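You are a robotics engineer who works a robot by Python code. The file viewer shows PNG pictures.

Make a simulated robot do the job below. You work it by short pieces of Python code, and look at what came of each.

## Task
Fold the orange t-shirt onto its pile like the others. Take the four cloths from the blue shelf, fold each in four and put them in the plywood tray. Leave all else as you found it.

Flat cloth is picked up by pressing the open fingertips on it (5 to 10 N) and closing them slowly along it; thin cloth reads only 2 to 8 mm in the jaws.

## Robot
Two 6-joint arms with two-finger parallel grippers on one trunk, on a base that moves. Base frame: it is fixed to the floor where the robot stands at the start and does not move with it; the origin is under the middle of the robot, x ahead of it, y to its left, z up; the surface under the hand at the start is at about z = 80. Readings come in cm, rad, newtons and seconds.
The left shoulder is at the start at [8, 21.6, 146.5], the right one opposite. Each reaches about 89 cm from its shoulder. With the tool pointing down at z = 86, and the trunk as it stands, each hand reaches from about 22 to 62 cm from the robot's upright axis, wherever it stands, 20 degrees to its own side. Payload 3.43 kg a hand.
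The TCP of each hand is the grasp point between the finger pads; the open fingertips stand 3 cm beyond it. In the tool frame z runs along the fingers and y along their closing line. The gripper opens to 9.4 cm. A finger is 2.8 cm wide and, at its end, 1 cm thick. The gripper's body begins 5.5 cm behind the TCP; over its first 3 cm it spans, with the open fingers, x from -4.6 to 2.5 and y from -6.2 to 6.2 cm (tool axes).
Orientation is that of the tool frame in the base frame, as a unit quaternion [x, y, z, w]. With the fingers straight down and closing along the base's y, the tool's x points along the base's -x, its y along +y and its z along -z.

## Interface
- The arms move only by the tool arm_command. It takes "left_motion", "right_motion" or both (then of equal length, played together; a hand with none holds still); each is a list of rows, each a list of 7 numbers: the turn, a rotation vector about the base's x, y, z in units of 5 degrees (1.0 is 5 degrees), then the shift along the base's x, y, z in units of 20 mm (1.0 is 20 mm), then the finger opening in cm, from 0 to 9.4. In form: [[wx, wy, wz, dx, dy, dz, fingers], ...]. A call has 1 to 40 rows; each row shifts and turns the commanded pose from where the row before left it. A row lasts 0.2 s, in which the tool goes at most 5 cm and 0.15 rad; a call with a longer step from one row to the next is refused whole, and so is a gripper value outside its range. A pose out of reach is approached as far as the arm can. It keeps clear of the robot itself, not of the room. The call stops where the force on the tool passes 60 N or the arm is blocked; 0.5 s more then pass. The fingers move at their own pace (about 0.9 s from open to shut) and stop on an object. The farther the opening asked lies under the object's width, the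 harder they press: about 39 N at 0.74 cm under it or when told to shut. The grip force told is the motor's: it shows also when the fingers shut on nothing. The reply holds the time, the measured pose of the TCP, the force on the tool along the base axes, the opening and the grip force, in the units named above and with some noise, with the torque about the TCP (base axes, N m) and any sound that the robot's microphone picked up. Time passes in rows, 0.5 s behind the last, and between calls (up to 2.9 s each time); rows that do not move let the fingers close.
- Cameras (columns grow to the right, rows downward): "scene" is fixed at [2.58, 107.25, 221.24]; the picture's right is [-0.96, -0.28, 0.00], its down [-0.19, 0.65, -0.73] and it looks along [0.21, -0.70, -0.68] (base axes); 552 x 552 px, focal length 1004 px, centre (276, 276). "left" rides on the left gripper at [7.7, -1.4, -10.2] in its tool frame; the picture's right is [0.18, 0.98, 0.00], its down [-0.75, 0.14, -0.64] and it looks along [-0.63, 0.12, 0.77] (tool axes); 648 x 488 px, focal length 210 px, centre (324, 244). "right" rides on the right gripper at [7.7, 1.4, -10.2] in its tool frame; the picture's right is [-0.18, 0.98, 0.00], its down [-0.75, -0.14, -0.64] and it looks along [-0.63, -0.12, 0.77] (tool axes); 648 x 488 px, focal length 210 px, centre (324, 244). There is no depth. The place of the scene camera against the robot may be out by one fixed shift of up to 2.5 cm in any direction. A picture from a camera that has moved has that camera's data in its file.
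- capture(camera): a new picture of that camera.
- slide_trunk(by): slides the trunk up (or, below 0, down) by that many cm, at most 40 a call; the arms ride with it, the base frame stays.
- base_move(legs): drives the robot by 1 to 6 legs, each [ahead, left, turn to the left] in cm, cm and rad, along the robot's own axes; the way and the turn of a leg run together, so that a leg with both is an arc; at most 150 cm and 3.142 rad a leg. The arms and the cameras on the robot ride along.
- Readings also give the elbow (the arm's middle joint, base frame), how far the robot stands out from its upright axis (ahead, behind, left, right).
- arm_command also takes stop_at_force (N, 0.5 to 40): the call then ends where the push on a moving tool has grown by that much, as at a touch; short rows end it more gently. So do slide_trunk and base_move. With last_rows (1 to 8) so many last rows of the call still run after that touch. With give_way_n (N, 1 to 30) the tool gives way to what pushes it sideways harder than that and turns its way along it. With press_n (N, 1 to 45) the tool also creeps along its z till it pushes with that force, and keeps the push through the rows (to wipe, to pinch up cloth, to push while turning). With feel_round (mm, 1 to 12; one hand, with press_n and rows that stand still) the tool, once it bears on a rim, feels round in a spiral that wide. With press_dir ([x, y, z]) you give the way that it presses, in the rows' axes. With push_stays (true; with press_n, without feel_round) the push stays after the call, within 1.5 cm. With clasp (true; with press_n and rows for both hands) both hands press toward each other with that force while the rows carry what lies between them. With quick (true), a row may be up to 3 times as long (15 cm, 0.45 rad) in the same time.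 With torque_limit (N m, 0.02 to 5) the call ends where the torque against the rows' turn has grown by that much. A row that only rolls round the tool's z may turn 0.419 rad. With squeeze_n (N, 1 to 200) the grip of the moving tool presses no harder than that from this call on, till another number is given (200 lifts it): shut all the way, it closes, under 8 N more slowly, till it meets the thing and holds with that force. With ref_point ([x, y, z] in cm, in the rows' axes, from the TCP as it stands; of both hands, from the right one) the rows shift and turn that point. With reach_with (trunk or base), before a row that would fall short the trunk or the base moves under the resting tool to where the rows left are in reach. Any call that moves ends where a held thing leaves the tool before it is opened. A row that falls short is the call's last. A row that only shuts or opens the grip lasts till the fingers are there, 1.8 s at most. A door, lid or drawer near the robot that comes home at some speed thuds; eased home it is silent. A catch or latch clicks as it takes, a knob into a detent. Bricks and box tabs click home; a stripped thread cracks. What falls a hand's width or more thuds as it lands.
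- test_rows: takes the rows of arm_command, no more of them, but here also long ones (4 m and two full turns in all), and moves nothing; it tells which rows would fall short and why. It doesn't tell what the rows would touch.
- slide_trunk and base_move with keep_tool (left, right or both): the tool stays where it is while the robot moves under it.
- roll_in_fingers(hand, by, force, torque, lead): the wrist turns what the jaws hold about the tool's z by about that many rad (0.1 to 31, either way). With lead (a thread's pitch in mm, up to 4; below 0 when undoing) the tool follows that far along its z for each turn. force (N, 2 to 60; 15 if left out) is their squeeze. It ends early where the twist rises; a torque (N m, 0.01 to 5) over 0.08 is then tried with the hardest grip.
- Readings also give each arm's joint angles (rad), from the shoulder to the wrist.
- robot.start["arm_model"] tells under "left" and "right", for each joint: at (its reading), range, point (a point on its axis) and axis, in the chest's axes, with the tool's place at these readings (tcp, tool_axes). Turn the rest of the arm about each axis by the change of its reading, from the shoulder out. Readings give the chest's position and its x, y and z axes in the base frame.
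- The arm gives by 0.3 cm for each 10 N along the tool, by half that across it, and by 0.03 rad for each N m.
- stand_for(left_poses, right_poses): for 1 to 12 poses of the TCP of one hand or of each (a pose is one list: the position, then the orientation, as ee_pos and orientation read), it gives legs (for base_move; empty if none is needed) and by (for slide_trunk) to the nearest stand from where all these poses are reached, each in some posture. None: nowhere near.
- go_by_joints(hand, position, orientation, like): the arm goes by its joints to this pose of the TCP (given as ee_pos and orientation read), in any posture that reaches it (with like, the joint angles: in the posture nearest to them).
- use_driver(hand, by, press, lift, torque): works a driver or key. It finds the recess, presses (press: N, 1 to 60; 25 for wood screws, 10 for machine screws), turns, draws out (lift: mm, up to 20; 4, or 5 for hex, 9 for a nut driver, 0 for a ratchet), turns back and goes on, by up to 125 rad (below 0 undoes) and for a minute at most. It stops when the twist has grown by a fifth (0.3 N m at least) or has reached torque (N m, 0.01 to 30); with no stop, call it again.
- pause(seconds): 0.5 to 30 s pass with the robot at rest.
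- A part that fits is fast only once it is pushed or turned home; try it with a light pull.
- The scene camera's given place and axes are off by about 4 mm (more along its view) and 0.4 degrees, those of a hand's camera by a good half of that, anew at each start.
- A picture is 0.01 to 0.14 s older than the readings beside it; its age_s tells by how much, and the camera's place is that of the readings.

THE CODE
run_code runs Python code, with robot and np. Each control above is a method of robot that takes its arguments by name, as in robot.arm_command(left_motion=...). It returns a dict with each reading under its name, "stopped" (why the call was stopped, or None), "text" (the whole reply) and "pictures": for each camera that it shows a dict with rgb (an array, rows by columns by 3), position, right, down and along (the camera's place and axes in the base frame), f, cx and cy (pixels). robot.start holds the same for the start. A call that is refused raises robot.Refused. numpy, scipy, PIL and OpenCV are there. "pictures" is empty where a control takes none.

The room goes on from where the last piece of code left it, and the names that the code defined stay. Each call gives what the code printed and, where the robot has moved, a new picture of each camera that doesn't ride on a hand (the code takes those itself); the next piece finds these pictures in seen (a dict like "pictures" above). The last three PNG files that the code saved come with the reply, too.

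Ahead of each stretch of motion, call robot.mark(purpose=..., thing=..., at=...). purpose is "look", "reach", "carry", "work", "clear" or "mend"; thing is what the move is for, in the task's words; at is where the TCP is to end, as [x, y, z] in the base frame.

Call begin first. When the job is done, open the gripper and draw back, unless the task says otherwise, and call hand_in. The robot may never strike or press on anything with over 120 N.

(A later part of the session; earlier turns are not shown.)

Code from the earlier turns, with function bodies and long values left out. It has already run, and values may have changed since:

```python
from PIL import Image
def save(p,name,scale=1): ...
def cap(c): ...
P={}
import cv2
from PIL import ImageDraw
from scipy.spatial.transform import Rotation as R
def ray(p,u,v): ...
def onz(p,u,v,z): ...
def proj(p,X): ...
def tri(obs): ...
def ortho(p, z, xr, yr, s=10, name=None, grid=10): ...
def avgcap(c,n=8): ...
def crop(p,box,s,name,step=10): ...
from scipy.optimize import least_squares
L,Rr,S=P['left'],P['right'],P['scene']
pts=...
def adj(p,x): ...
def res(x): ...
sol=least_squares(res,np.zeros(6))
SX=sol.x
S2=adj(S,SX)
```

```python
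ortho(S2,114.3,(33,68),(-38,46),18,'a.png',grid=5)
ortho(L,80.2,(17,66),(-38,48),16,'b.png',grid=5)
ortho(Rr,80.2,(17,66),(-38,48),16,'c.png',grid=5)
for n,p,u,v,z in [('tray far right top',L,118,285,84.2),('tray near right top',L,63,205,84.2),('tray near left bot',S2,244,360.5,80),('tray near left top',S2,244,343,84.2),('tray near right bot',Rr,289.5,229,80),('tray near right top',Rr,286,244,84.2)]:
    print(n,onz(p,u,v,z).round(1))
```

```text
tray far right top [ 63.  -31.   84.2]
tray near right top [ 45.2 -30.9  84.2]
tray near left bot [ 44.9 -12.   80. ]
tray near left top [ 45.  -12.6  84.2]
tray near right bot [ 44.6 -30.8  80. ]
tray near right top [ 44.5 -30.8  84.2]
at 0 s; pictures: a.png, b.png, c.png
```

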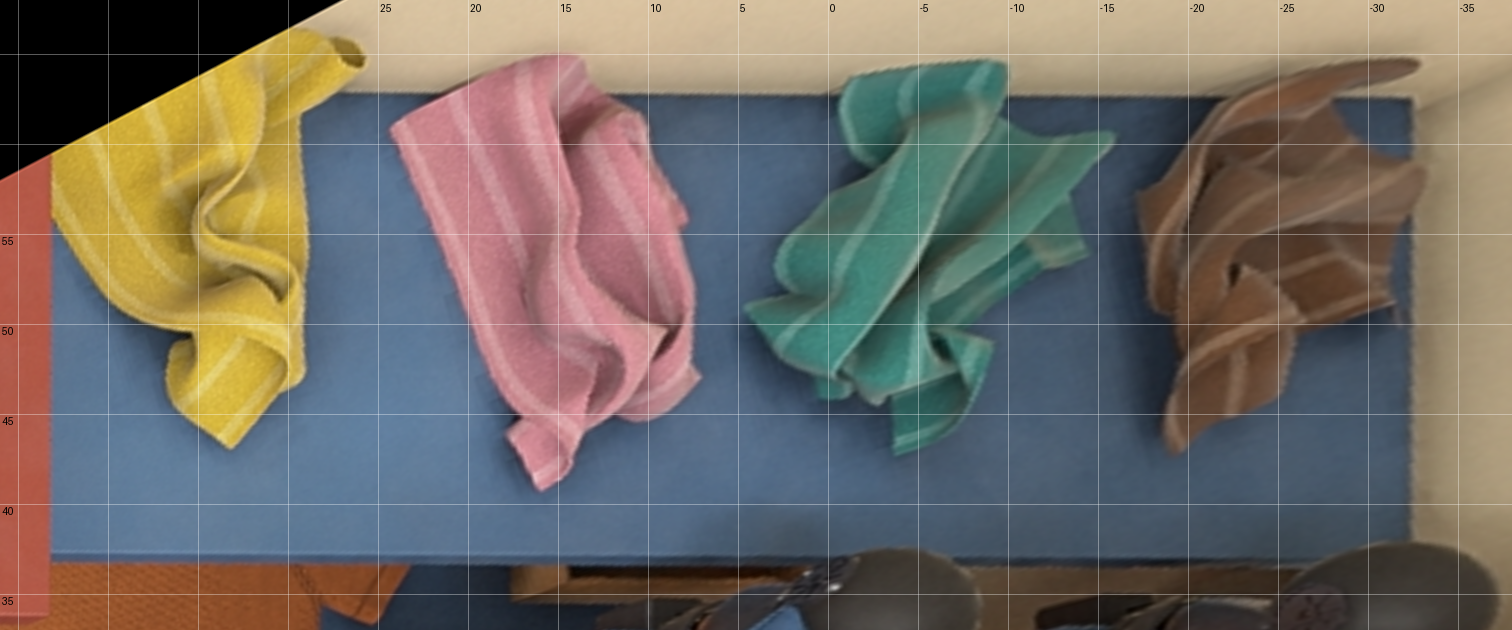

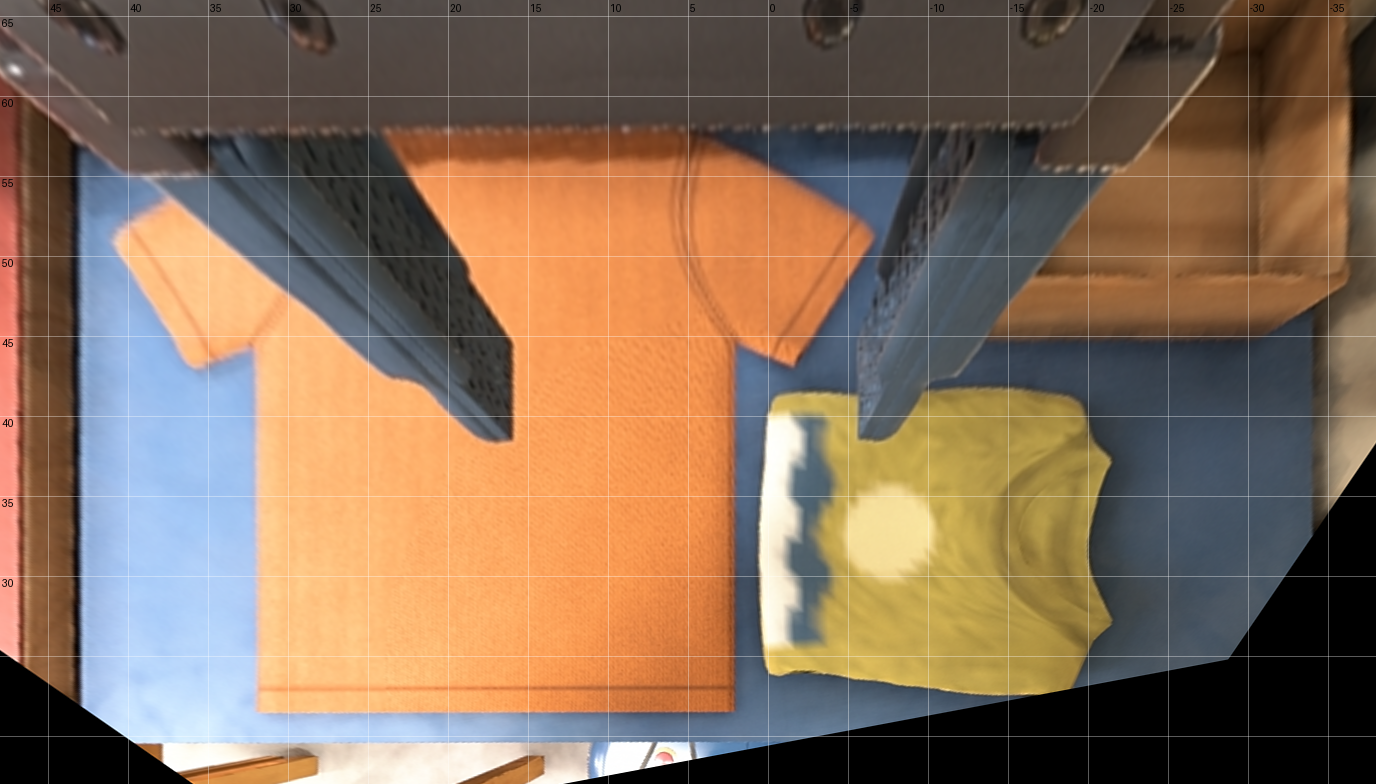

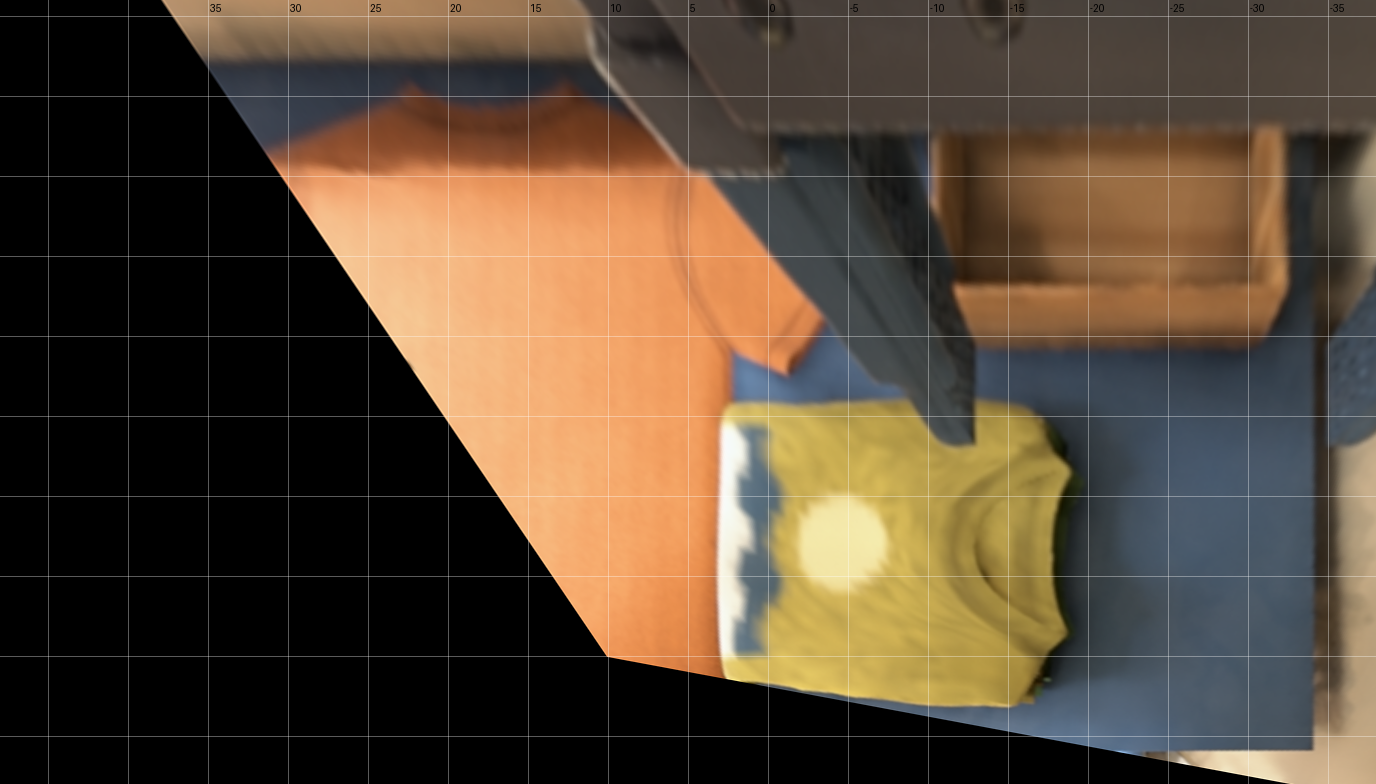

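```python
AM=robot.start['arm_model']
Q0=R.from_quat([0,1,0,0])
def ori(yaw=0,tilt=0,roll=0):
    return R.from_euler('z',yaw,degrees=True)*R.from_euler('y',-tilt,degrees=True)*R.from_euler('x',roll,degrees=True)*Q0
JI=[0,1,3,4,5,6]
def rotm(a,t):
    a=a/np.linalg.norm(a); K=np.array([[0,-a[2],a[1]],[a[2],0,-a[0]],[-a[1],a[0],0]])
    return np.eye(3)+np.sin(t)*K+(1-np.cos(t))*K@K
MM={h:{k:np.array(v,float) for k,v in AM[h].items()} for h in AM}
def fk(h,q,chest):
    # chest=(x,y,z,heading)
    m=MM[h]; Rm=rotm(np.array([0,0,1.]),chest[3]); t=np.array(chest[:3],float); pts=[];ax=[]
    for i in range(7):
        pts.append(Rm@m['point'][i]+t); ax.append(Rm@m['axis'][i])
        if i==2: continue
        r=rotm(m['axis'][i],q[i]-m['at'][i]); t=t+Rm@(m['point'][i]-r@m['point'][i]); Rm=Rm@r
    return Rm@m['tcp']+t, Rm@m['tool_axes'].T, np.array(pts), np.array(ax)
def ik(h,p,r,chest,q0):
    m=MM[h]; q=np.array(q0,float); Rt=r.as_matrix(); lo,hi=m['range'].T
    for it in range(60):
        P_,R_,pts,ax=fk(h,q,chest)
        e=np.r_[p-P_,20*R.from_matrix(Rt@R_.T).as_rotvec()]
        if np.linalg.norm(e)<0.02: break
        J=np.array([np.r_[np.cross(ax[i],P_-pts[i]),20*ax[i]] for i in JI]).T
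        dq=J.T@np.linalg.solve(J@J.T+0.5*np.eye(6),e); dq*=min(1,0.3/np.abs(dq).max())
        q[JI]+=dq; q=np.clip(q,lo,hi)
    return q,np.linalg.norm(e)
BOX={'shelf':([37.5,-35,111.0],[64,43.5,113.6]),'redshelf':([33.5,43,112],[64,130,116]),'back':([62.6,-100,0],[100,200,300]),
     'side':([-100,-100,0],[100,-34.7,300]),'table':([19.2,-34,74],[63,43.3,80]),'redtable':([17,43.3,74],[63,130,82.4]),'tray':([44.6,-31,80],[62.6,-12,84.2]),'pile':([22.5,-19,80],[39.7,1,83.5])}
def spheres(h,q,chest):
    P_,R_,pts,ax=fk(h,q,chest); S_=[];sg=-1 if h=='left' else 1
    for a in np.linspace(0,1,7): S_.append((*(pts[1]*(1-a)+pts[3]*a),5.5,0))
    for a in np.linspace(-0.3,1,9): S_.append((*(pts[4]*(1-a)+pts[5]*a),4.2,1))
    for z,r in [(-16,3.8),(-13.5,3.8)]: S_.append((*(P_+R_@[0,0,z]),r,2))
    for y in [-4.7,0,4.7]:
        for x in [-1,1.0]:
            for z in [-7,-10.5]: S_.append((*(P_+R_@[x,y,z]),1.6,3))
    for y in [-1.5,1.5]:
        for z in [-7,-10.5]: S_.append((*(P_+R_@[-3.1,y,z]),1.6,3))
    S_.append((*(P_+R_@[8.2,1.4*sg,-10.8]),2.2,4)); S_.append((*(P_+R_@[5,1*sg,-13]),1.5,4))
    return np.array(S_)
def clear(S_):
    out={}
    for n,(lo,hi) in BOX.items():
        d=np.linalg.norm(np.maximum(0,np.maximum(np.array(lo)-S_[:,:3],S_[:,:3]-np.array(hi))),axis=1)-S_[:,3]
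        i=d.argmin(); out[n]=(round(float(d[i]),1),['upper','fore','wrist','body','cam'][int(S_[i,4])])
    return out
def armgap(A,B):
    d=np.linalg.norm(A[:,None,:3]-B[None,:,:3],axis=2)-A[:,None,3]-B[None,:,3]; return round(float(d.min()),1)
st=robot.start
def chest_now():
    return (*st['chest position'],float(np.arctan2(st['chest axes'][0][1],st['chest axes'][0][0])))
def check(paths,chest=None,q0=None,verbose=False,thr=4):
    chest=chest or chest_now(); q={h:np.array((q0 or {}).get(h,st[h+'_joint angles'])) for h in ['left','right']}
    n=max(len(v) for v in paths.values()); worst={}
    def upd(k,v,i,extra=''):
        if k not in worst or v<worst[k][0]: worst[k]=(v,i,extra)
    for i in range(n):
        Sp={}
        for h in q:
            if h in paths:
                p,r=paths[h][min(i,len(paths[h])-1)][:2]; qn,e=ik(h,np.array(p,float),r,chest,q[h])
                if i>0: upd(h+' -dq',-round(float(np.abs(qn-q[h]).max()),2),i)
                q[h]=qn; upd(h+' -ikerr',-round(e,2),i)
                lo,hi=MM[h]['range'].T; mg=np.minimum(qn-lo,hi-qn)[JI]; upd(h+' jm',round(float(mg.min()),2),i,JI[mg.argmin()])
            Sp[h]=spheres(h,q[h],chest)
            for k,(d,w) in clear(Sp[h]).items():
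                if d<thr: upd(h+' '+k,d,i,w)
            if verbose: print(i,h,q[h].round(2))
        upd('arms',armgap(Sp['left'],Sp['right']),i)
    return worst,q
print(fk('left',st['left_joint angles'],chest_now())[0], clear(spheres('left',st['left_joint angles'],chest_now())), clear(spheres('right',st['right_joint angles'],chest_now())))
# legs and base
for u,v in [(453,22),(458,32),(574,58),(576,70),(640,90)]: print('leg',onz(L,u,v,0).round(1))
for z in [10,20,30]: print('base',z,onz(L,432,5,z).round(1),onz(L,420,30,z).round(1),[onz(S2,u,v,z).round(1) for u,v in [(342,550),(370,515),(410,506),(460,520),(495,545)]])
print('wall foot',onz(S2,380,512,0).round(1))
```

```text
[31.70302975  3.67464609 99.94585567] {'shelf': (1.2, 'body'), 'redshelf': (27.9, 'upper'), 'back': (26.2, 'body'), 'side': (32.1, 'body'), 'table': (25.2, 'fore'), 'redtable': (30.7, 'upper'), 'tray': (26.3, 'body'), 'pile': (21.8, 'body')} {'shelf': (0.8, 'body'), 'redshelf': (59.0, 'body'), 'back': (25.9, 'body'), 'side': (6.1, 'body'), 'table': (25.4, 'body'), 'redtable': (64.1, 'body'), 'tray': (23.1, 'body'), 'pile': (21.9, 'body')}
leg [ 2.9 45.5  0. ]
leg [ 4.9 48.8  0. ]
leg [ 3.1 97.6  0. ]
leg [  6.  101.8   0. ]
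leg [  6.5 134.3   0. ]
base 10 [ 2.7 32.9 10. ] [ 8.6 31.8 10. ] [array([ 25.1, -21.1,  10. ]), array([ 20.8, -32.5,  10. ]), array([ 11.9, -37.8,  10. ]), array([ -0.5, -37.2,  10. ]), array([ -9.6, -32.7,  10. ])]
base 20 [ 4.8 29.8 20. ] [10.1 28.8 20. ] [array([ 24. , -14.9,  20. ]), array([ 20. , -25.8,  20. ]), array([ 11.5, -30.8,  20. ]), array([ -0.3, -30.3,  20. ]), array([ -9. , -25.9,  20. ])]
base 30 [ 6.9 26.8 30. ] [11.7 25.9 30. ] [array([23. , -8.8, 30. ]), array([ 19.1, -19. ,  30. ]), array([ 11.1, -23.9,  30. ]), array([ -0.2, -23.4,  30. ]), array([ -8.4, -19.2,  30. ])]
wall foot [ 19.4 -40.8  -0. ]
at 0 s; pictures: none, as the robot has not moved
```

```python
BOX['redtable']=([1,43.3,74],[63,130,82.4])
def tip2tcp(tip,r): return np.array(tip,float)-3*r.apply([0,0,1])
def arc(a,b,h,o0,o1,n=12,zb=None,om=None):
    out=[];a=np.array(a,float);b=np.array(b,float);o0=np.array(o0,float);o1=np.array(o1,float)
    for s in np.linspace(0,1,n+1):
        f=(1-np.cos(np.pi*s))/2; tip=a+(b-a)*f; tip[2]+=h*np.sin(np.pi*s)
        o=o0+(o1-o0)*f
        if om is not None: o=o+np.array(om)*np.sin(np.pi*s)
        r=ori(*o); out.append((tip2tcp(tip,r),r))
    return out
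for by,hd in [(0,0),(6,0),(11,0),(11,0.3)]:
  for zs in [128,133,138]:
    ch=(0,by,zs,hd)
    pr={'left':arc((23.2,4.3,80.2),(23.2,13.5,81.2),4.5,(0,0,0),(0,0,-30)),'right':arc((50.3,-4,80.2),(50.3,21.5,81.2),7,(0,10,0),(0,15,-30),om=(0,20,0))}
    pl={'left':arc((23.2,30,80.2),(23.2,20.8,81.2),4.5,(0,0,0),(0,0,30)),'right':arc((50.3,38.3,80.2),(50.3,12.8,81.2),7,(0,15,0),(0,15,30),om=(0,20,0))}
    print(by,hd,zs)
    for nm,pp in [('R',pr),('L',pl)]:
        w,_=check(pp,ch); print('   ',nm,{k:v for k,v in w.items() if 'dq' not in k and not('ikerr' in k and v[0]>-0.1) and not ('jm' in k and v[0]>0.1)})
```

```text
0 0 128
    R {'left -ikerr': (np.float64(-2.94), 2, ''), 'left jm': (0.0, 0, 5), 'right -ikerr': (np.float64(-2.97), 12, ''), 'right jm': (0.0, 11, 3), 'right shelf': (-0.3, 5, 'fore'), 'arms': (-0.1, 7, ''), 'right pile': (3.9, 1, 'fore')}
    L {'left -ikerr': (np.float64(-8.44), 10, ''), 'left jm': (0.0, 1, 5), 'right -ikerr': (np.float64(-5.57), 0, ''), 'right shelf': (0.4, 5, 'fore'), 'arms': (2.0, 4, ''), 'right pile': (3.8, 11, 'fore')}
0 0 133
    R {'left jm': (0.08, 2, 5), 'right -ikerr': (np.float64(-4.96), 12, ''), 'right shelf': (-0.3, 5, 'fore'), 'arms': (0.5, 7, '')}
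    L {'left -ikerr': (np.float64(-3.03), 10, ''), 'left jm': (0.0, 7, 5), 'right -ikerr': (np.float64(-7.45), 0, ''), 'right shelf': (-0.6, 1, 'fore'), 'arms': (2.2, 4, '')}
0 0 138
    R {'right -ikerr': (np.float64(-6.37), 12, ''), 'right shelf': (-0.3, 5, 'fore'), 'arms': (2.0, 7, '')}
    L {'left jm': (0.05, 10, 5), 'right -ikerr': (np.float64(-9.5), 0, ''), 'right shelf': (-1.8, 0, 'fore'), 'arms': (2.1, 4, '')}
6 0 128
    R {'left -ikerr': (np.float64(-3.48), 2, ''), 'left jm': (0.0, 0, 5), 'right shelf': (-0.3, 5, 'fore'), 'right pile': (3.5, 0, 'fore'), 'arms': (-1.9, 8, '')}
    L {'left -ikerr': (np.float64(-13.28), 10, ''), 'left jm': (0.0, 1, 5), 'right -ikerr': (np.float64(-1.28), 0, ''), 'right shelf': (0.4, 5, 'fore'), 'arms': (1.2, 6, ''), 'right pile': (3.2, 12, 'fore')}
6 0 133
    R {'left jm': (0.06, 2, 5), 'right -ikerr': (np.float64(-0.85), 12, ''), 'right jm': (0.0, 12, 3), 'right shelf': (-1.1, 12, 'fore'), 'arms': (-1.2, 7, '')}
    L {'left -ikerr': (np.float64(-7.04), 10, ''), 'left jm': (0.0, 5, 5), 'right -ikerr': (np.float64(-3.2), 0, ''), 'right shelf': (-0.1, 0, 'fore'), 'arms': (1.9, 3, '')}
6 0 138
    R {'right -ikerr': (np.float64(-3.1), 12, ''), 'right jm': (0.0, 11, 3), 'right shelf': (-2.1, 12, 'fore'), 'arms': (0.2, 7, '')}
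    L {'left -ikerr': (np.float64(-2.15), 10, ''), 'left jm': (0.0, 8, 5), 'right -ikerr': (np.float64(-5.32), 0, ''), 'right shelf': (-1.4, 0, 'fore'), 'arms': (1.6, 3, '')}
11 0 128
    R {'left -ikerr': (np.float64(-3.41), 2, ''), 'left jm': (0.0, 0, 5), 'right jm': (0.09, 10, 5), 'right shelf': (-0.3, 5, 'fore'), 'right pile': (3.3, 0, 'fore'), 'arms': (-3.4, 8, '')}
    L {'left -ikerr': (np.float64(-16.07), 9, ''), 'left jm': (0.0, 1, 5), 'right shelf': (0.4, 5, 'fore'), 'arms': (-1.8, 5, ''), 'right pile': (3.1, 12, 'fore')}
11 0 133
    R {'left jm': (0.05, 2, 5), 'right shelf': (-0.3, 5, 'fore'), 'arms': (-2.5, 7, '')}
    L {'left -ikerr': (np.float64(-9.31), 10, ''), 'left jm': (0.0, 4, 5), 'right shelf': (0.4, 5, 'fore'), 'arms': (1.6, 3, '')}
11 0 138
    R {'right shelf': (-0.3, 5, 'fore'), 'arms': (-1.3, 7, '')}
    L {'left -ikerr': (np.float64(-4.12), 10, ''), 'left jm': (0.0, 7, 5), 'right -ikerr': (np.float64(-1.99), 0, ''), 'right shelf': (-0.9, 0, 'fore'), 'arms': (1.1, 3, '')}
11 0.3 128
    R {'left -ikerr': (np.float64(-3.05), 3, ''), 'left jm': (0.0, 0, 5), 'right -ikerr': (np.float64(-0.92), 11, ''), 'right jm': (0.0, 9, 5), 'right shelf': (-0.3, 5, 'fore'), 'right pile': (2.5, 0, 'fore'), 'arms': (-2.5, 5, '')}
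    L {'left -ikerr': (np.float64(-13.36), 9, ''), 'left jm': (0.0, 0, 5), 'right shelf': (0.4, 5, 'fore'), 'arms': (-1.2, 5, ''), 'right pile': (2.4, 12, 'fore')}
11 0.3 133
    R {'left jm': (0.06, 2, 5), 'right jm': (0.09, 10, 5), 'right shelf': (-0.3, 5, 'fore'), 'arms': (-1.9, 8, '')}
    L {'left -ikerr': (np.float64(-7.68), 9, ''), 'left jm': (0.0, 3, 5), 'right shelf': (0.4, 5, 'fore'), 'arms': (1.5, 5, '')}
11 0.3 138
    R {'right shelf': (-0.3, 5, 'fore'), 'arms': (-1.1, 7, '')}
    L {'left -ikerr': (np.float64(-2.87), 10, ''), 'left jm': (0.0, 6, 5), 'right shelf': (0.4, 5, 'fore'), 'arms': (2.2, 4, '')}
at 0 s; pictures: none, as the robot has not moved
```

```python
def onx(p,u,v,x):
    d=ray(p,u,v); t=(x-p['position'][0])/d[0]; return p['position']+t*d
crop(L,(0,330,130,488),7,'a.png'); crop(L,(520,400,648,488),8,'b.png')
for u,v in [(35,381),(53,382),(0,418),(0,448),(563,448),(574,448),(585,487),(598,487)]: print((u,v),onx(L,u,v,62.7).round(1),onx(L,u,v,60.7).round(1))
im=np.clip(Rr['rgb'].astype(float)*1.3,0,255).astype(np.uint8); Image.fromarray(im).resize((1296,976)).save('c.png')
```

```text
(35, 381) [ 62.7 -29.8 100.5] [ 60.7 -28.2 101. ]
(53, 382) [ 62.7 -27.7 100.4] [ 60.7 -26.1 100.9]
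(0, 418) [ 62.7 -29.9 104.3] [ 60.7 -28.2 104.6]
(0, 448) [ 62.7 -27.3 106.9] [ 60.7 -25.8 107. ]
(563, 448) [ 62.7  48.5 105.2] [ 60.7  46.1 105.4]
(574, 448) [ 62.7  50.6 105.1] [ 60.7  48.1 105.4]
(585, 487) [ 62.7  48.  109.3] [ 60.7  45.7 109.3]
(598, 487) [ 62.7  50.3 109.2] [ 60.7  47.8 109.3]
at 0 s; pictures: a.png, b.png, c.png
```

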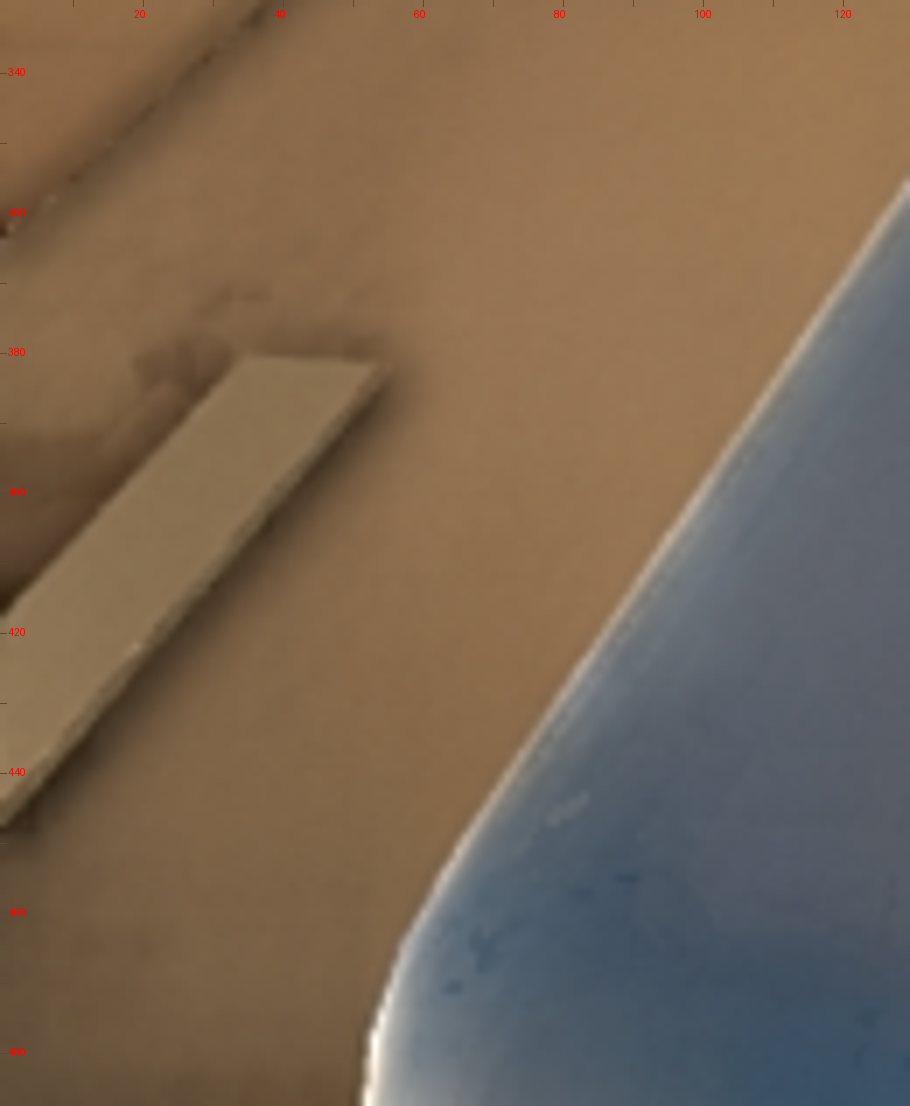

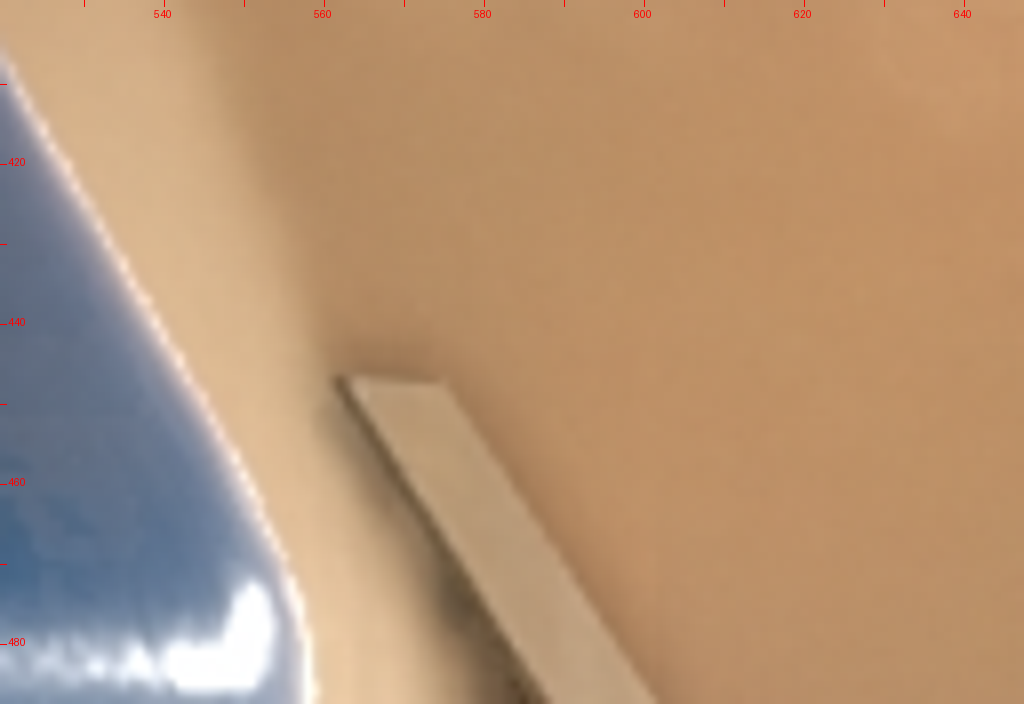

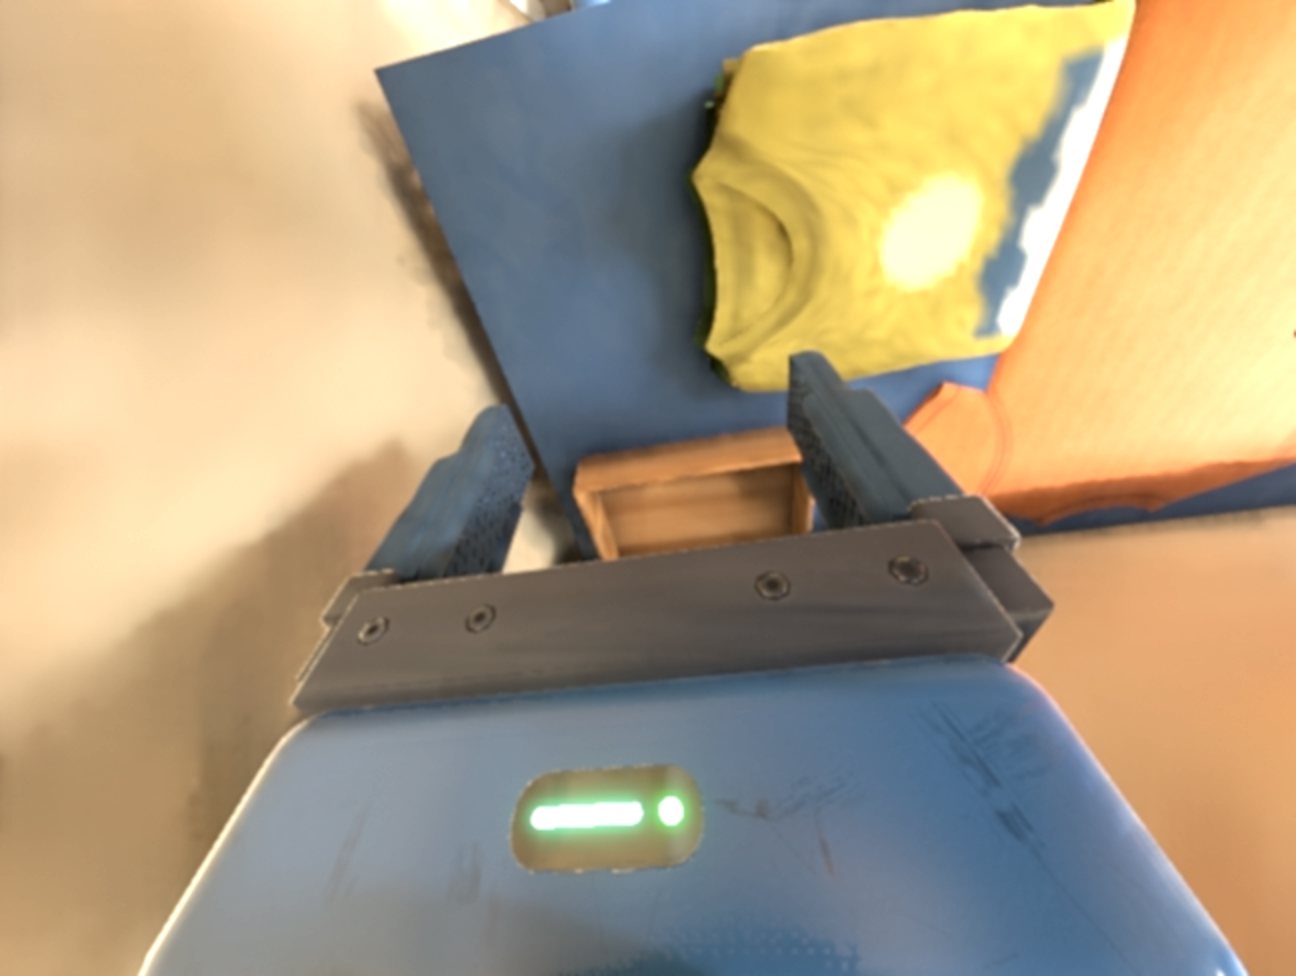

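```python
BOX['redshelf']=([32.5,43.8,114.5],[64,130,119]); BOX['brk1']=([45,-30.2,110.5],[63,-27.4,112]); BOX['brk2']=([45,36.5,110.5],[63,39.5,112])
L1,L2,LT=36.43,31.97,20.5; O1,O2=0.102,-0.116
LO,HI=MM['right']['range'].T
def aik(h,Ps,Rs,chest):
    Ps=np.atleast_2d(Ps); Rs=Rs.reshape(-1,3,3); s=1 if h=='right' else -1; hd=chest[3]
    sh=np.array(chest[:3])+np.array([7.98*np.cos(hd)+s*21.565*np.sin(hd),7.98*np.sin(hd)-s*21.565*np.cos(hd),0.02])
    W=Ps-LT*Rs[:,:,2]; d=W-sh; psi=np.arctan2(d[:,1],d[:,0]); rr=np.hypot(d[:,0],d[:,1]); D=np.hypot(rr,d[:,2])
    c=np.clip((D**2-L1**2-L2**2)/(2*L1*L2),-1,1); e=np.arccos(c)
    a1=np.arctan2(rr,-d[:,2])-np.arctan2(L2*np.sin(e),L1+L2*np.cos(e)); a2=a1+e
    q2=a1-O1; f=a2-O2; q4=f-q2
    u=np.stack([np.cos(psi),np.sin(psi),0*psi],1); zz=np.array([0,0,1.])
    El=sh+L1*(np.sin(a1)[:,None]*u-np.cos(a1)[:,None]*zz); F=np.sin(f)[:,None]*u-np.cos(f)[:,None]*zz
    A=R.from_euler('ZY',np.stack([psi,-f],1)).as_matrix(); M=A.transpose(0,2,1)@Rs@Q0.as_matrix().T
    b=np.arccos(np.clip(M[:,2,2],-1,1)); a=np.arctan2(M[:,1,2],M[:,0,2]); cc=np.arctan2(M[:,2,1],-M[:,2,0])
    q1=-s*((psi-hd+np.pi)%(2*np.pi)-np.pi)
    q=np.stack([q1,q2,0*q1,q4,-s*a,-b,-s*cc],1)
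    mg=np.minimum(q-LO,HI-q); mg[:,2]=9; reach=L1+L2-D
    return q,mg,reach,sh,El,F,W
TS=[(0,0,-16,3.8),(0,0,-13.5,3.8)]+[(x,y,z,1.6) for y in [-4.7,0,4.7] for x in [-1,1.] for z in [-7,-10.5]]+[(-3.1,y,z,1.6) for y in [-1.5,1.5] for z in [-7,-10.5]]
def asph(h,Ps,Rs,chest):
    Ps=np.atleast_2d(Ps); Rs=Rs.reshape(-1,3,3)
    q,mg,reach,sh,El,F,W=aik(h,Ps,Rs,chest); sg=-1 if h=='left' else 1
    T=np.array(TS+[(8.2,1.4*sg,-10.8,2.2),(5,sg,-13,1.5)])
    C=[sh+(El-sh)*a for a in np.linspace(0,1,7)]+[W-F*a for a in np.linspace(0,28,9)]
    rad=np.r_[[5.5]*7,[4.0]+[4.2]*8,T[:,3]]
    C=np.concatenate([np.stack(C,1),Ps[:,None]+np.einsum('nij,kj->nki',Rs,T[:,:3])],1)
    return q,mg,reach,C,rad
LAB=['upper']*7+['ball']+['fore']*8+['wrist']*2+['body']*16+['cam']*2
def ev(paths,chest,skip=()):
    out={};Cs={}
    for h,pp in paths.items():
        Ps=np.array([p[0] for p in pp]); Rs=np.array([p[1].as_matrix() for p in pp])
        q,mg,reach,C,rad=asph(h,Ps,Rs,chest); Cs[h]=C
        i,j=np.unravel_index(mg.argmin(),mg.shape); out[h[0]+':joint']=(mg.min()*20,i,f'j{j+1}'); out[h[0]+':reach']=(reach.min(),reach.argmin(),'')
        if len(q)>1: dq=np.abs(np.diff(q,axis=0)); out[h[0]+':dq']=((0.5-dq.max())*20,dq.max(1).argmax(),'')
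        for n,(lo,hi) in BOX.items():
            if n in skip: continue
            d=np.linalg.norm(np.maximum(0,np.maximum(np.array(lo)-C,C-np.array(hi))),axis=2)-rad
            i,j=np.unravel_index(d.argmin(),d.shape); out[h[0]+':'+n]=(d.min(),i,LAB[j])
    if len(Cs)==2:
        d=np.linalg.norm(Cs['left'][:,:,None]-Cs['right'][:,None],axis=3)-rad[:,None]-rad[None]
        i,j,k=np.unravel_index(d.argmin(),d.shape); out['arms']=(d.min(),i,LAB[j]+'/'+LAB[k])
    return out
def show(o,thr=3.5): print({k:(round(float(v[0]),1),int(v[1]),v[2]) for k,v in o.items() if v[0]<thr})
for h in ['left','right']:
    print(aik(h,np.array(st[h+'_ee_pos']),R.from_quat(st[h+'_orientation']).as_matrix(),chest_now())[0].round(3),st[h+'_joint angles'])
def pen(o,m=3.0): return sum(max(0,m-v[0])**2 for v in o.values())
def opt(f,x0,sig,n=40,pop=40,seed=0):
    rng=np.random.default_rng(seed); mu=np.array(x0,float); sg=np.array(sig,float); best=(f(mu),mu.copy())
    for it in range(n):
        X=mu+sg*rng.standard_normal((pop,len(mu))); F=np.array([f(x) for x in X]); i=F.argsort()[:pop//5]
        if F[i[0]]<best[0]: best=(F[i[0]],X[i[0]].copy())
        sg=0.75*sg+0.25*np.sqrt(((X[i]-mu)**2).mean(0)); mu=X[i].mean(0)
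    return best
def foldpaths(side,x):
    s=1 if side=='R' else -1; Y=lambda y:17.15+s*(y-17.15)
    return {'left':arc((23.2,Y(4.3),80.2),(23.2,Y(13.3),81.2),4.2,(x[0],x[1],0),(x[2],x[3],-s*x[4]),n=8,om=(0,x[10],0)),
            'right':arc((48,Y(-2.8),80.2),(48,Y(20.3),81.2),6.5,(x[5],x[6],0),(x[7],x[8],-s*x[9]),n=8,om=(0,x[11],0))}
import time
for side in 'RL':
    s=1 if side=='R' else -1
    nom=np.array([0,0,0,0,25,-s*25,0,s*25,0,25,0,15, 0,0 if side=='R' else 8,135,0]); w=np.array([15,10,15,20,15,20,10,20,25,15,20,30, 6,8,20,0.3])
    def f(x):
        ch=x[12:]; return pen(ev(foldpaths(side,x),ch))+(((x-nom)/w)**2).sum()+max(0,ch[1]-11)**2+max(0,-1-ch[1])**2+max(0,ch[0])**2
    t=time.time(); b=opt(f,nom,w*0.7); print(side,round(b[0],1),b[1].round(2),time.time()-t); show(ev(foldpaths(side,b[1]),b[1][12:]))
```

```text
[[-6.470e-01 -1.210e-01 -0.000e+00  2.135e+00 -1.000e-03 -2.009e+00
   6.440e-01]] [-0.648, -0.12, 0.0, 2.136, -0.002, -2.011, 0.646]
[[ 2.900e-02 -2.800e-01  0.000e+00  2.279e+00  2.000e-03 -1.997e+00
  -2.900e-02]] [0.03, -0.279, 0.0, 2.279, 0.002, -1.998, -0.028]
R 3.0 [ -0.73   2.37  -3.43   9.54  28.09 -21.77   8.91  31.15   8.1   21.47
  14.18  35.15  -0.69   0.75 136.17   0.15] 3.4538896083831787
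{'r:dq': (3.3, 7, ''), 'r:shelf': (2.5, 1, 'ball'), 'arms': (2.7, 3, 'body/fore')}
L 3.3 [  1.5   -0.47  -2.31  12.65  16.53  28.15   8.86 -26.98   4.43  24.35
   3.32  36.87  -1.07  10.14 136.24   0.28] 3.5237786769866943
{'l:joint': (3.3, 6, 'j6'), 'r:dq': (3.1, 0, ''), 'r:shelf': (2.6, 1, 'ball'), 'r:brk2': (3.2, 0, 'ball'), 'arms': (3.0, 4, 'body/fore')}
at 0 s; pictures: none, as the robot has not moved
```

```python
nomR=np.array([0,0,0,0,28,-25,0,25,0,25,0,15]); nomL=np.array([0,0,0,0,28,25,0,-25,0,25,0,15]); w=np.array([15,10,15,20,10,20,10,20,25,10,20,30])
for ch in [(0,0,136,0),(-1,5,136,0.2),(-1,7,136,0.25),(-2,6,135,0.35),(-1,10,136,0.28)]:
    print(ch)
    for side,nom in [('R',nomR),('L',nomL)]:
        f=lambda x: pen(ev(foldpaths(side,x),ch))+(((x-nom)/w)**2).sum()
        b=opt(f,nom,w*0.7); print('  ',side,round(b[0],1),b[1].round(0)); show(ev(foldpaths(side,b[1]),ch))
```

```text
(0, 0, 136, 0)
   R 3.3 [ -1.   4.   0.   4.  27. -15.   8.  40.  10.  21.  12.  33.]
{'l:joint': (3.0, 4, 'j4'), 'l:dq': (2.8, 4, ''), 'r:dq': (3.0, 7, ''), 'r:shelf': (2.3, 1, 'ball'), 'arms': (2.8, 4, 'body/fore')}
   L 22.4 [  2.  -1.  -2.   7.  25.  49.  38. -26.  11.  26.   1.  21.]
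{'l:joint': (2.9, 7, 'j6'), 'r:reach': (0.6, 0, ''), 'r:dq': (2.9, 0, ''), 'r:shelf': (2.9, 6, 'ball')}
(-1, 5, 136, 0.2)
   R 2.9 [ -3.   4.  -2.   5.  30. -17.   7.  28.   4.  25.  17.  36.]
{'r:shelf': (2.3, 1, 'ball'), 'arms': (2.6, 3, 'body/fore')}
   L 4.6 [ -1.  -1.  -5.  11.  24.  33.  18. -26.  10.  26.   4.  26.]
{'l:joint': (2.8, 7, 'j6'), 'r:reach': (2.4, 0, ''), 'r:dq': (3.1, 0, ''), 'r:shelf': (2.9, 0, 'fore')}
(-1, 7, 136, 0.25)
   R 3.2 [ -4.   4.  -2.   6.  30. -16.   7.  28.   3.  24.  19.  36.]
{'r:shelf': (2.3, 1, 'ball'), 'arms': (2.5, 3, 'body/fore')}
   L 2.8 [ -0.  -0.  -5.  12.  25.  23.  12. -27.   7.  25.   6.  31.]
{'l:joint': (2.7, 7, 'j6'), 'r:reach': (3.0, 0, ''), 'r:dq': (3.0, 0, ''), 'r:shelf': (2.6, 0, 'fore')}
(-2, 6, 135, 0.35)
   R 3.3 [ -4.   4.  -2.   6.  30. -15.   7.  29.   3.  24.  18.  36.]
{'r:shelf': (2.3, 1, 'ball'), 'arms': (2.5, 3, 'body/fore')}
   L 2.3 [ -1.   1.  -6.  12.  25.  21.  10. -26.   6.  26.   5.  34.]
{'l:joint': (2.9, 7, 'j6'), 'r:reach': (3.5, 0, ''), 'r:dq': (2.9, 0, ''), 'r:shelf': (2.6, 1, 'ball'), 'r:brk2': (3.2, 0, 'ball'), 'arms': (3.3, 3, 'body/fore')}
(-1, 10, 136, 0.28)
   R 4.7 [-5.  5. -3.  4. 30. -7.  8. 28.  3. 24. 16. 36.]
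{'r:shelf': (2.4, 1, 'ball'), 'arms': (1.9, 0, 'body/fore')}
   L 2.5 [ -1.  -0.  -7.  14.  24.  23.   8. -27.   4.  25.   7.  37.]
{'l:joint': (2.8, 7, 'j6'), 'r:dq': (3.1, 0, ''), 'r:shelf': (2.5, 1, 'ball'), 'r:brk2': (3.1, 0, 'ball'), 'arms': (3.3, 3, 'body/fore')}
at 0 s; pictures: none, as the robot has not moved
```

```python
from scipy.spatial.transform import Slerp, RotationSpline
from scipy.interpolate import PchipInterpolator
def upd(r):
    global st
    st={**st,**{k:v for k,v in r.items() if k!='pictures'}}
    return r
def pose(h): return np.array(st[h+'_ee_pos'],float),R.from_quat(st[h+'_orientation'])
def tipof(h): p,r=pose(h); return p+3*r.apply([0,0,1])
def angs(r):
    a=(r*Q0.inv()).as_euler('ZYX',degrees=True); return np.array([a[0],-a[1],a[2]])
GAP={'left':9.4,'right':9.4}
def key_now(h): return [*tipof(h),*angs(pose(h)[1]),GAP[h]]
def spline(keys,ts=None,n=16,ease=True):
    # keys: [tipx,tipy,tipz,yaw,tilt,roll,gap]; returns n poses after the first
    K=np.array(keys,float); ts=np.linspace(0,1,len(K)) if ts is None else np.array(ts,float)
    s=np.linspace(0,1,n+1)
    if ease: s=0.45*s+0.55*(1-np.cos(np.pi*s))/2
    V=PchipInterpolator(ts,K)(s*ts[-1]) if len(K)>2 else K[0]+(K[1]-K[0])*s[:,None]
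    out=[]
    for v in V:
        r=ori(*v[3:6]); out.append((tip2tcp(v[:3],r),r,float(np.clip(v[6],0,9.4))))
    return out
def rows_of(h,pp):
    p0,r0=pose(h); rows=[]
    for p,r,g in pp[1:]:
        rows.append([*np.degrees((r*r0.inv()).as_rotvec())/5,*((p-p0)/2),g]); p0,r0=p,r
    return np.array(rows)
def brief(r):
    print('t',r.get('t'),'stopped:',r.get('stopped'),'chest',np.round(chest_now(),2))
    for h in ['left','right']:
        print(' ',h,'tip',tipof(h).round(2),'ang',angs(pose(h)[1]).round(1),'F',st[h+'_ft_force'],'gap',st[h+'_finger_gap'],'grip',st[h+'_grip_force'])
    known=('t:','left_','right_','trunk travel','robot x','stands out','chest ')
    for ln in r['text'].split('\n'):
        if not ln.startswith(known): print('  >>',ln)
def full(paths):
    n=len(next(iter(paths.values()))); pp=dict(paths)
    for h in ['left','right']:
        if h not in pp: pp[h]=[(*pose(h),GAP[h])]*n
    return pp
def pre(paths,chest=None,thr=3.5,skip=()):
    o=ev(full(paths),chest or chest_now(),skip); show(o,thr)
    for h,pp in paths.items():
        d=max(np.linalg.norm(a[0]-b[0]) for a,b in zip(pp,pp[1:])); w=max((a[1]*b[1].inv()).magnitude() for a,b in zip(pp,pp[1:]))
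        print('  ',h,'rows',len(pp)-1,'max step',round(d,2),round(w,3))
    return o
def go(paths,**kw):
    a={h+'_motion':rows_of(h,pp).tolist() for h,pp in paths.items()}
    r=upd(robot.arm_command(**a,**kw))
    for h,pp in paths.items(): GAP[h]=pp[-1][2]
    brief(r); return r
ch=(0.02,0,136,0)
kl=key_now('left'); kr=key_now('right'); kl[2]-=10.5; kr[2]-=10.5
endL=[23.2,4.4,82.0,0,4,0,3.0]; endR=[49.0,-2.7,81.8,-25,12,0,3.0]
def way(kl,kr): return {'left':spline([kl,[26,4.3,85,0,4,0,4.5],endL],n=14),'right':spline([kr,[39,-16,86.0,-6,27,0,6],[46,-6.5,84.8,-18,29,0,3.2],endR],[0,.38,.7,1],n=14)}
pre(way(kl,kr),ch)
```

```text
{'l:joint': (-0.0, 0, 'j6'), 'l:shelf': (2.0, 0, 'ball'), 'r:joint': (0.2, 0, 'j6'), 'r:shelf': (1.6, 0, 'ball'), 'arms': (3.1, 8, 'body/cam')}
   left rows 14 max step 1.03 0.013
   right rows 14 max step 4.0 0.104
at 0 s; pictures: none, as the robot has not moved
```

```python
robot.mark(purpose='reach',thing='orange t-shirt: right hem corner and right sleeve',at=[48.4,-2.4,84.7])
r=upd(robot.slide_trunk(by=-10.5)); brief(r)
pp=way(key_now('left'),key_now('right')); o=pre(pp)
if not r['stopped'] and o['r:shelf'][0]>1.0: go(pp)
def shots(cams=('left','right'),s=2,n=3):
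    for c in cams:
        P[c]=avgcap(c,n)
        if c=='scene': P[c]=adj(P[c],SX)
        save(P[c],c+'.png',s)
shots()
```

```text
t 1.9 stopped: None chest [ 2.0000e-02 -1.0000e-02  1.3602e+02  0.0000e+00]
  left tip [31.74  3.68 86.44] ang [-0.1  0.2 -0.1] F [-0.6, 0.2, 0.7] gap 9.39 grip 0.0
  right tip [ 32.03 -22.21  86.59] ang [-0.   0.1  0.1] F [0.1, -1.9, -0.9] gap 9.39 grip 0.0
{'l:joint': (-0.1, 0, 'j6'), 'l:shelf': (1.9, 0, 'ball'), 'r:joint': (0.1, 0, 'j6'), 'r:shelf': (1.6, 0, 'ball'), 'arms': (3.1, 8, 'body/cam')}
   left rows 14 max step 1.03 0.013
   right rows 14 max step 4.0 0.104
t 5.0 stopped: None chest [ 5.0000e-02 -1.0000e-02  1.3602e+02  0.0000e+00]
  left tip [23.21  4.38 81.94] ang [ 0.   4.1 -0.1] F [0.4, 1.1, 0.6] gap 3.15 grip 0.0
  right tip [48.97 -2.69 81.68] ang [-25.2  12.1   0. ] F [0.9, -0.6, -2.0] gap 2.91 grip 0.0
  >> left joints allow a turn about the tool's z of: [3.84, -2.094]
  >> right joints allow a turn about the tool's z of: [1.92, -3.84]
at 5 s; pictures: scene, left.png, right.png
```

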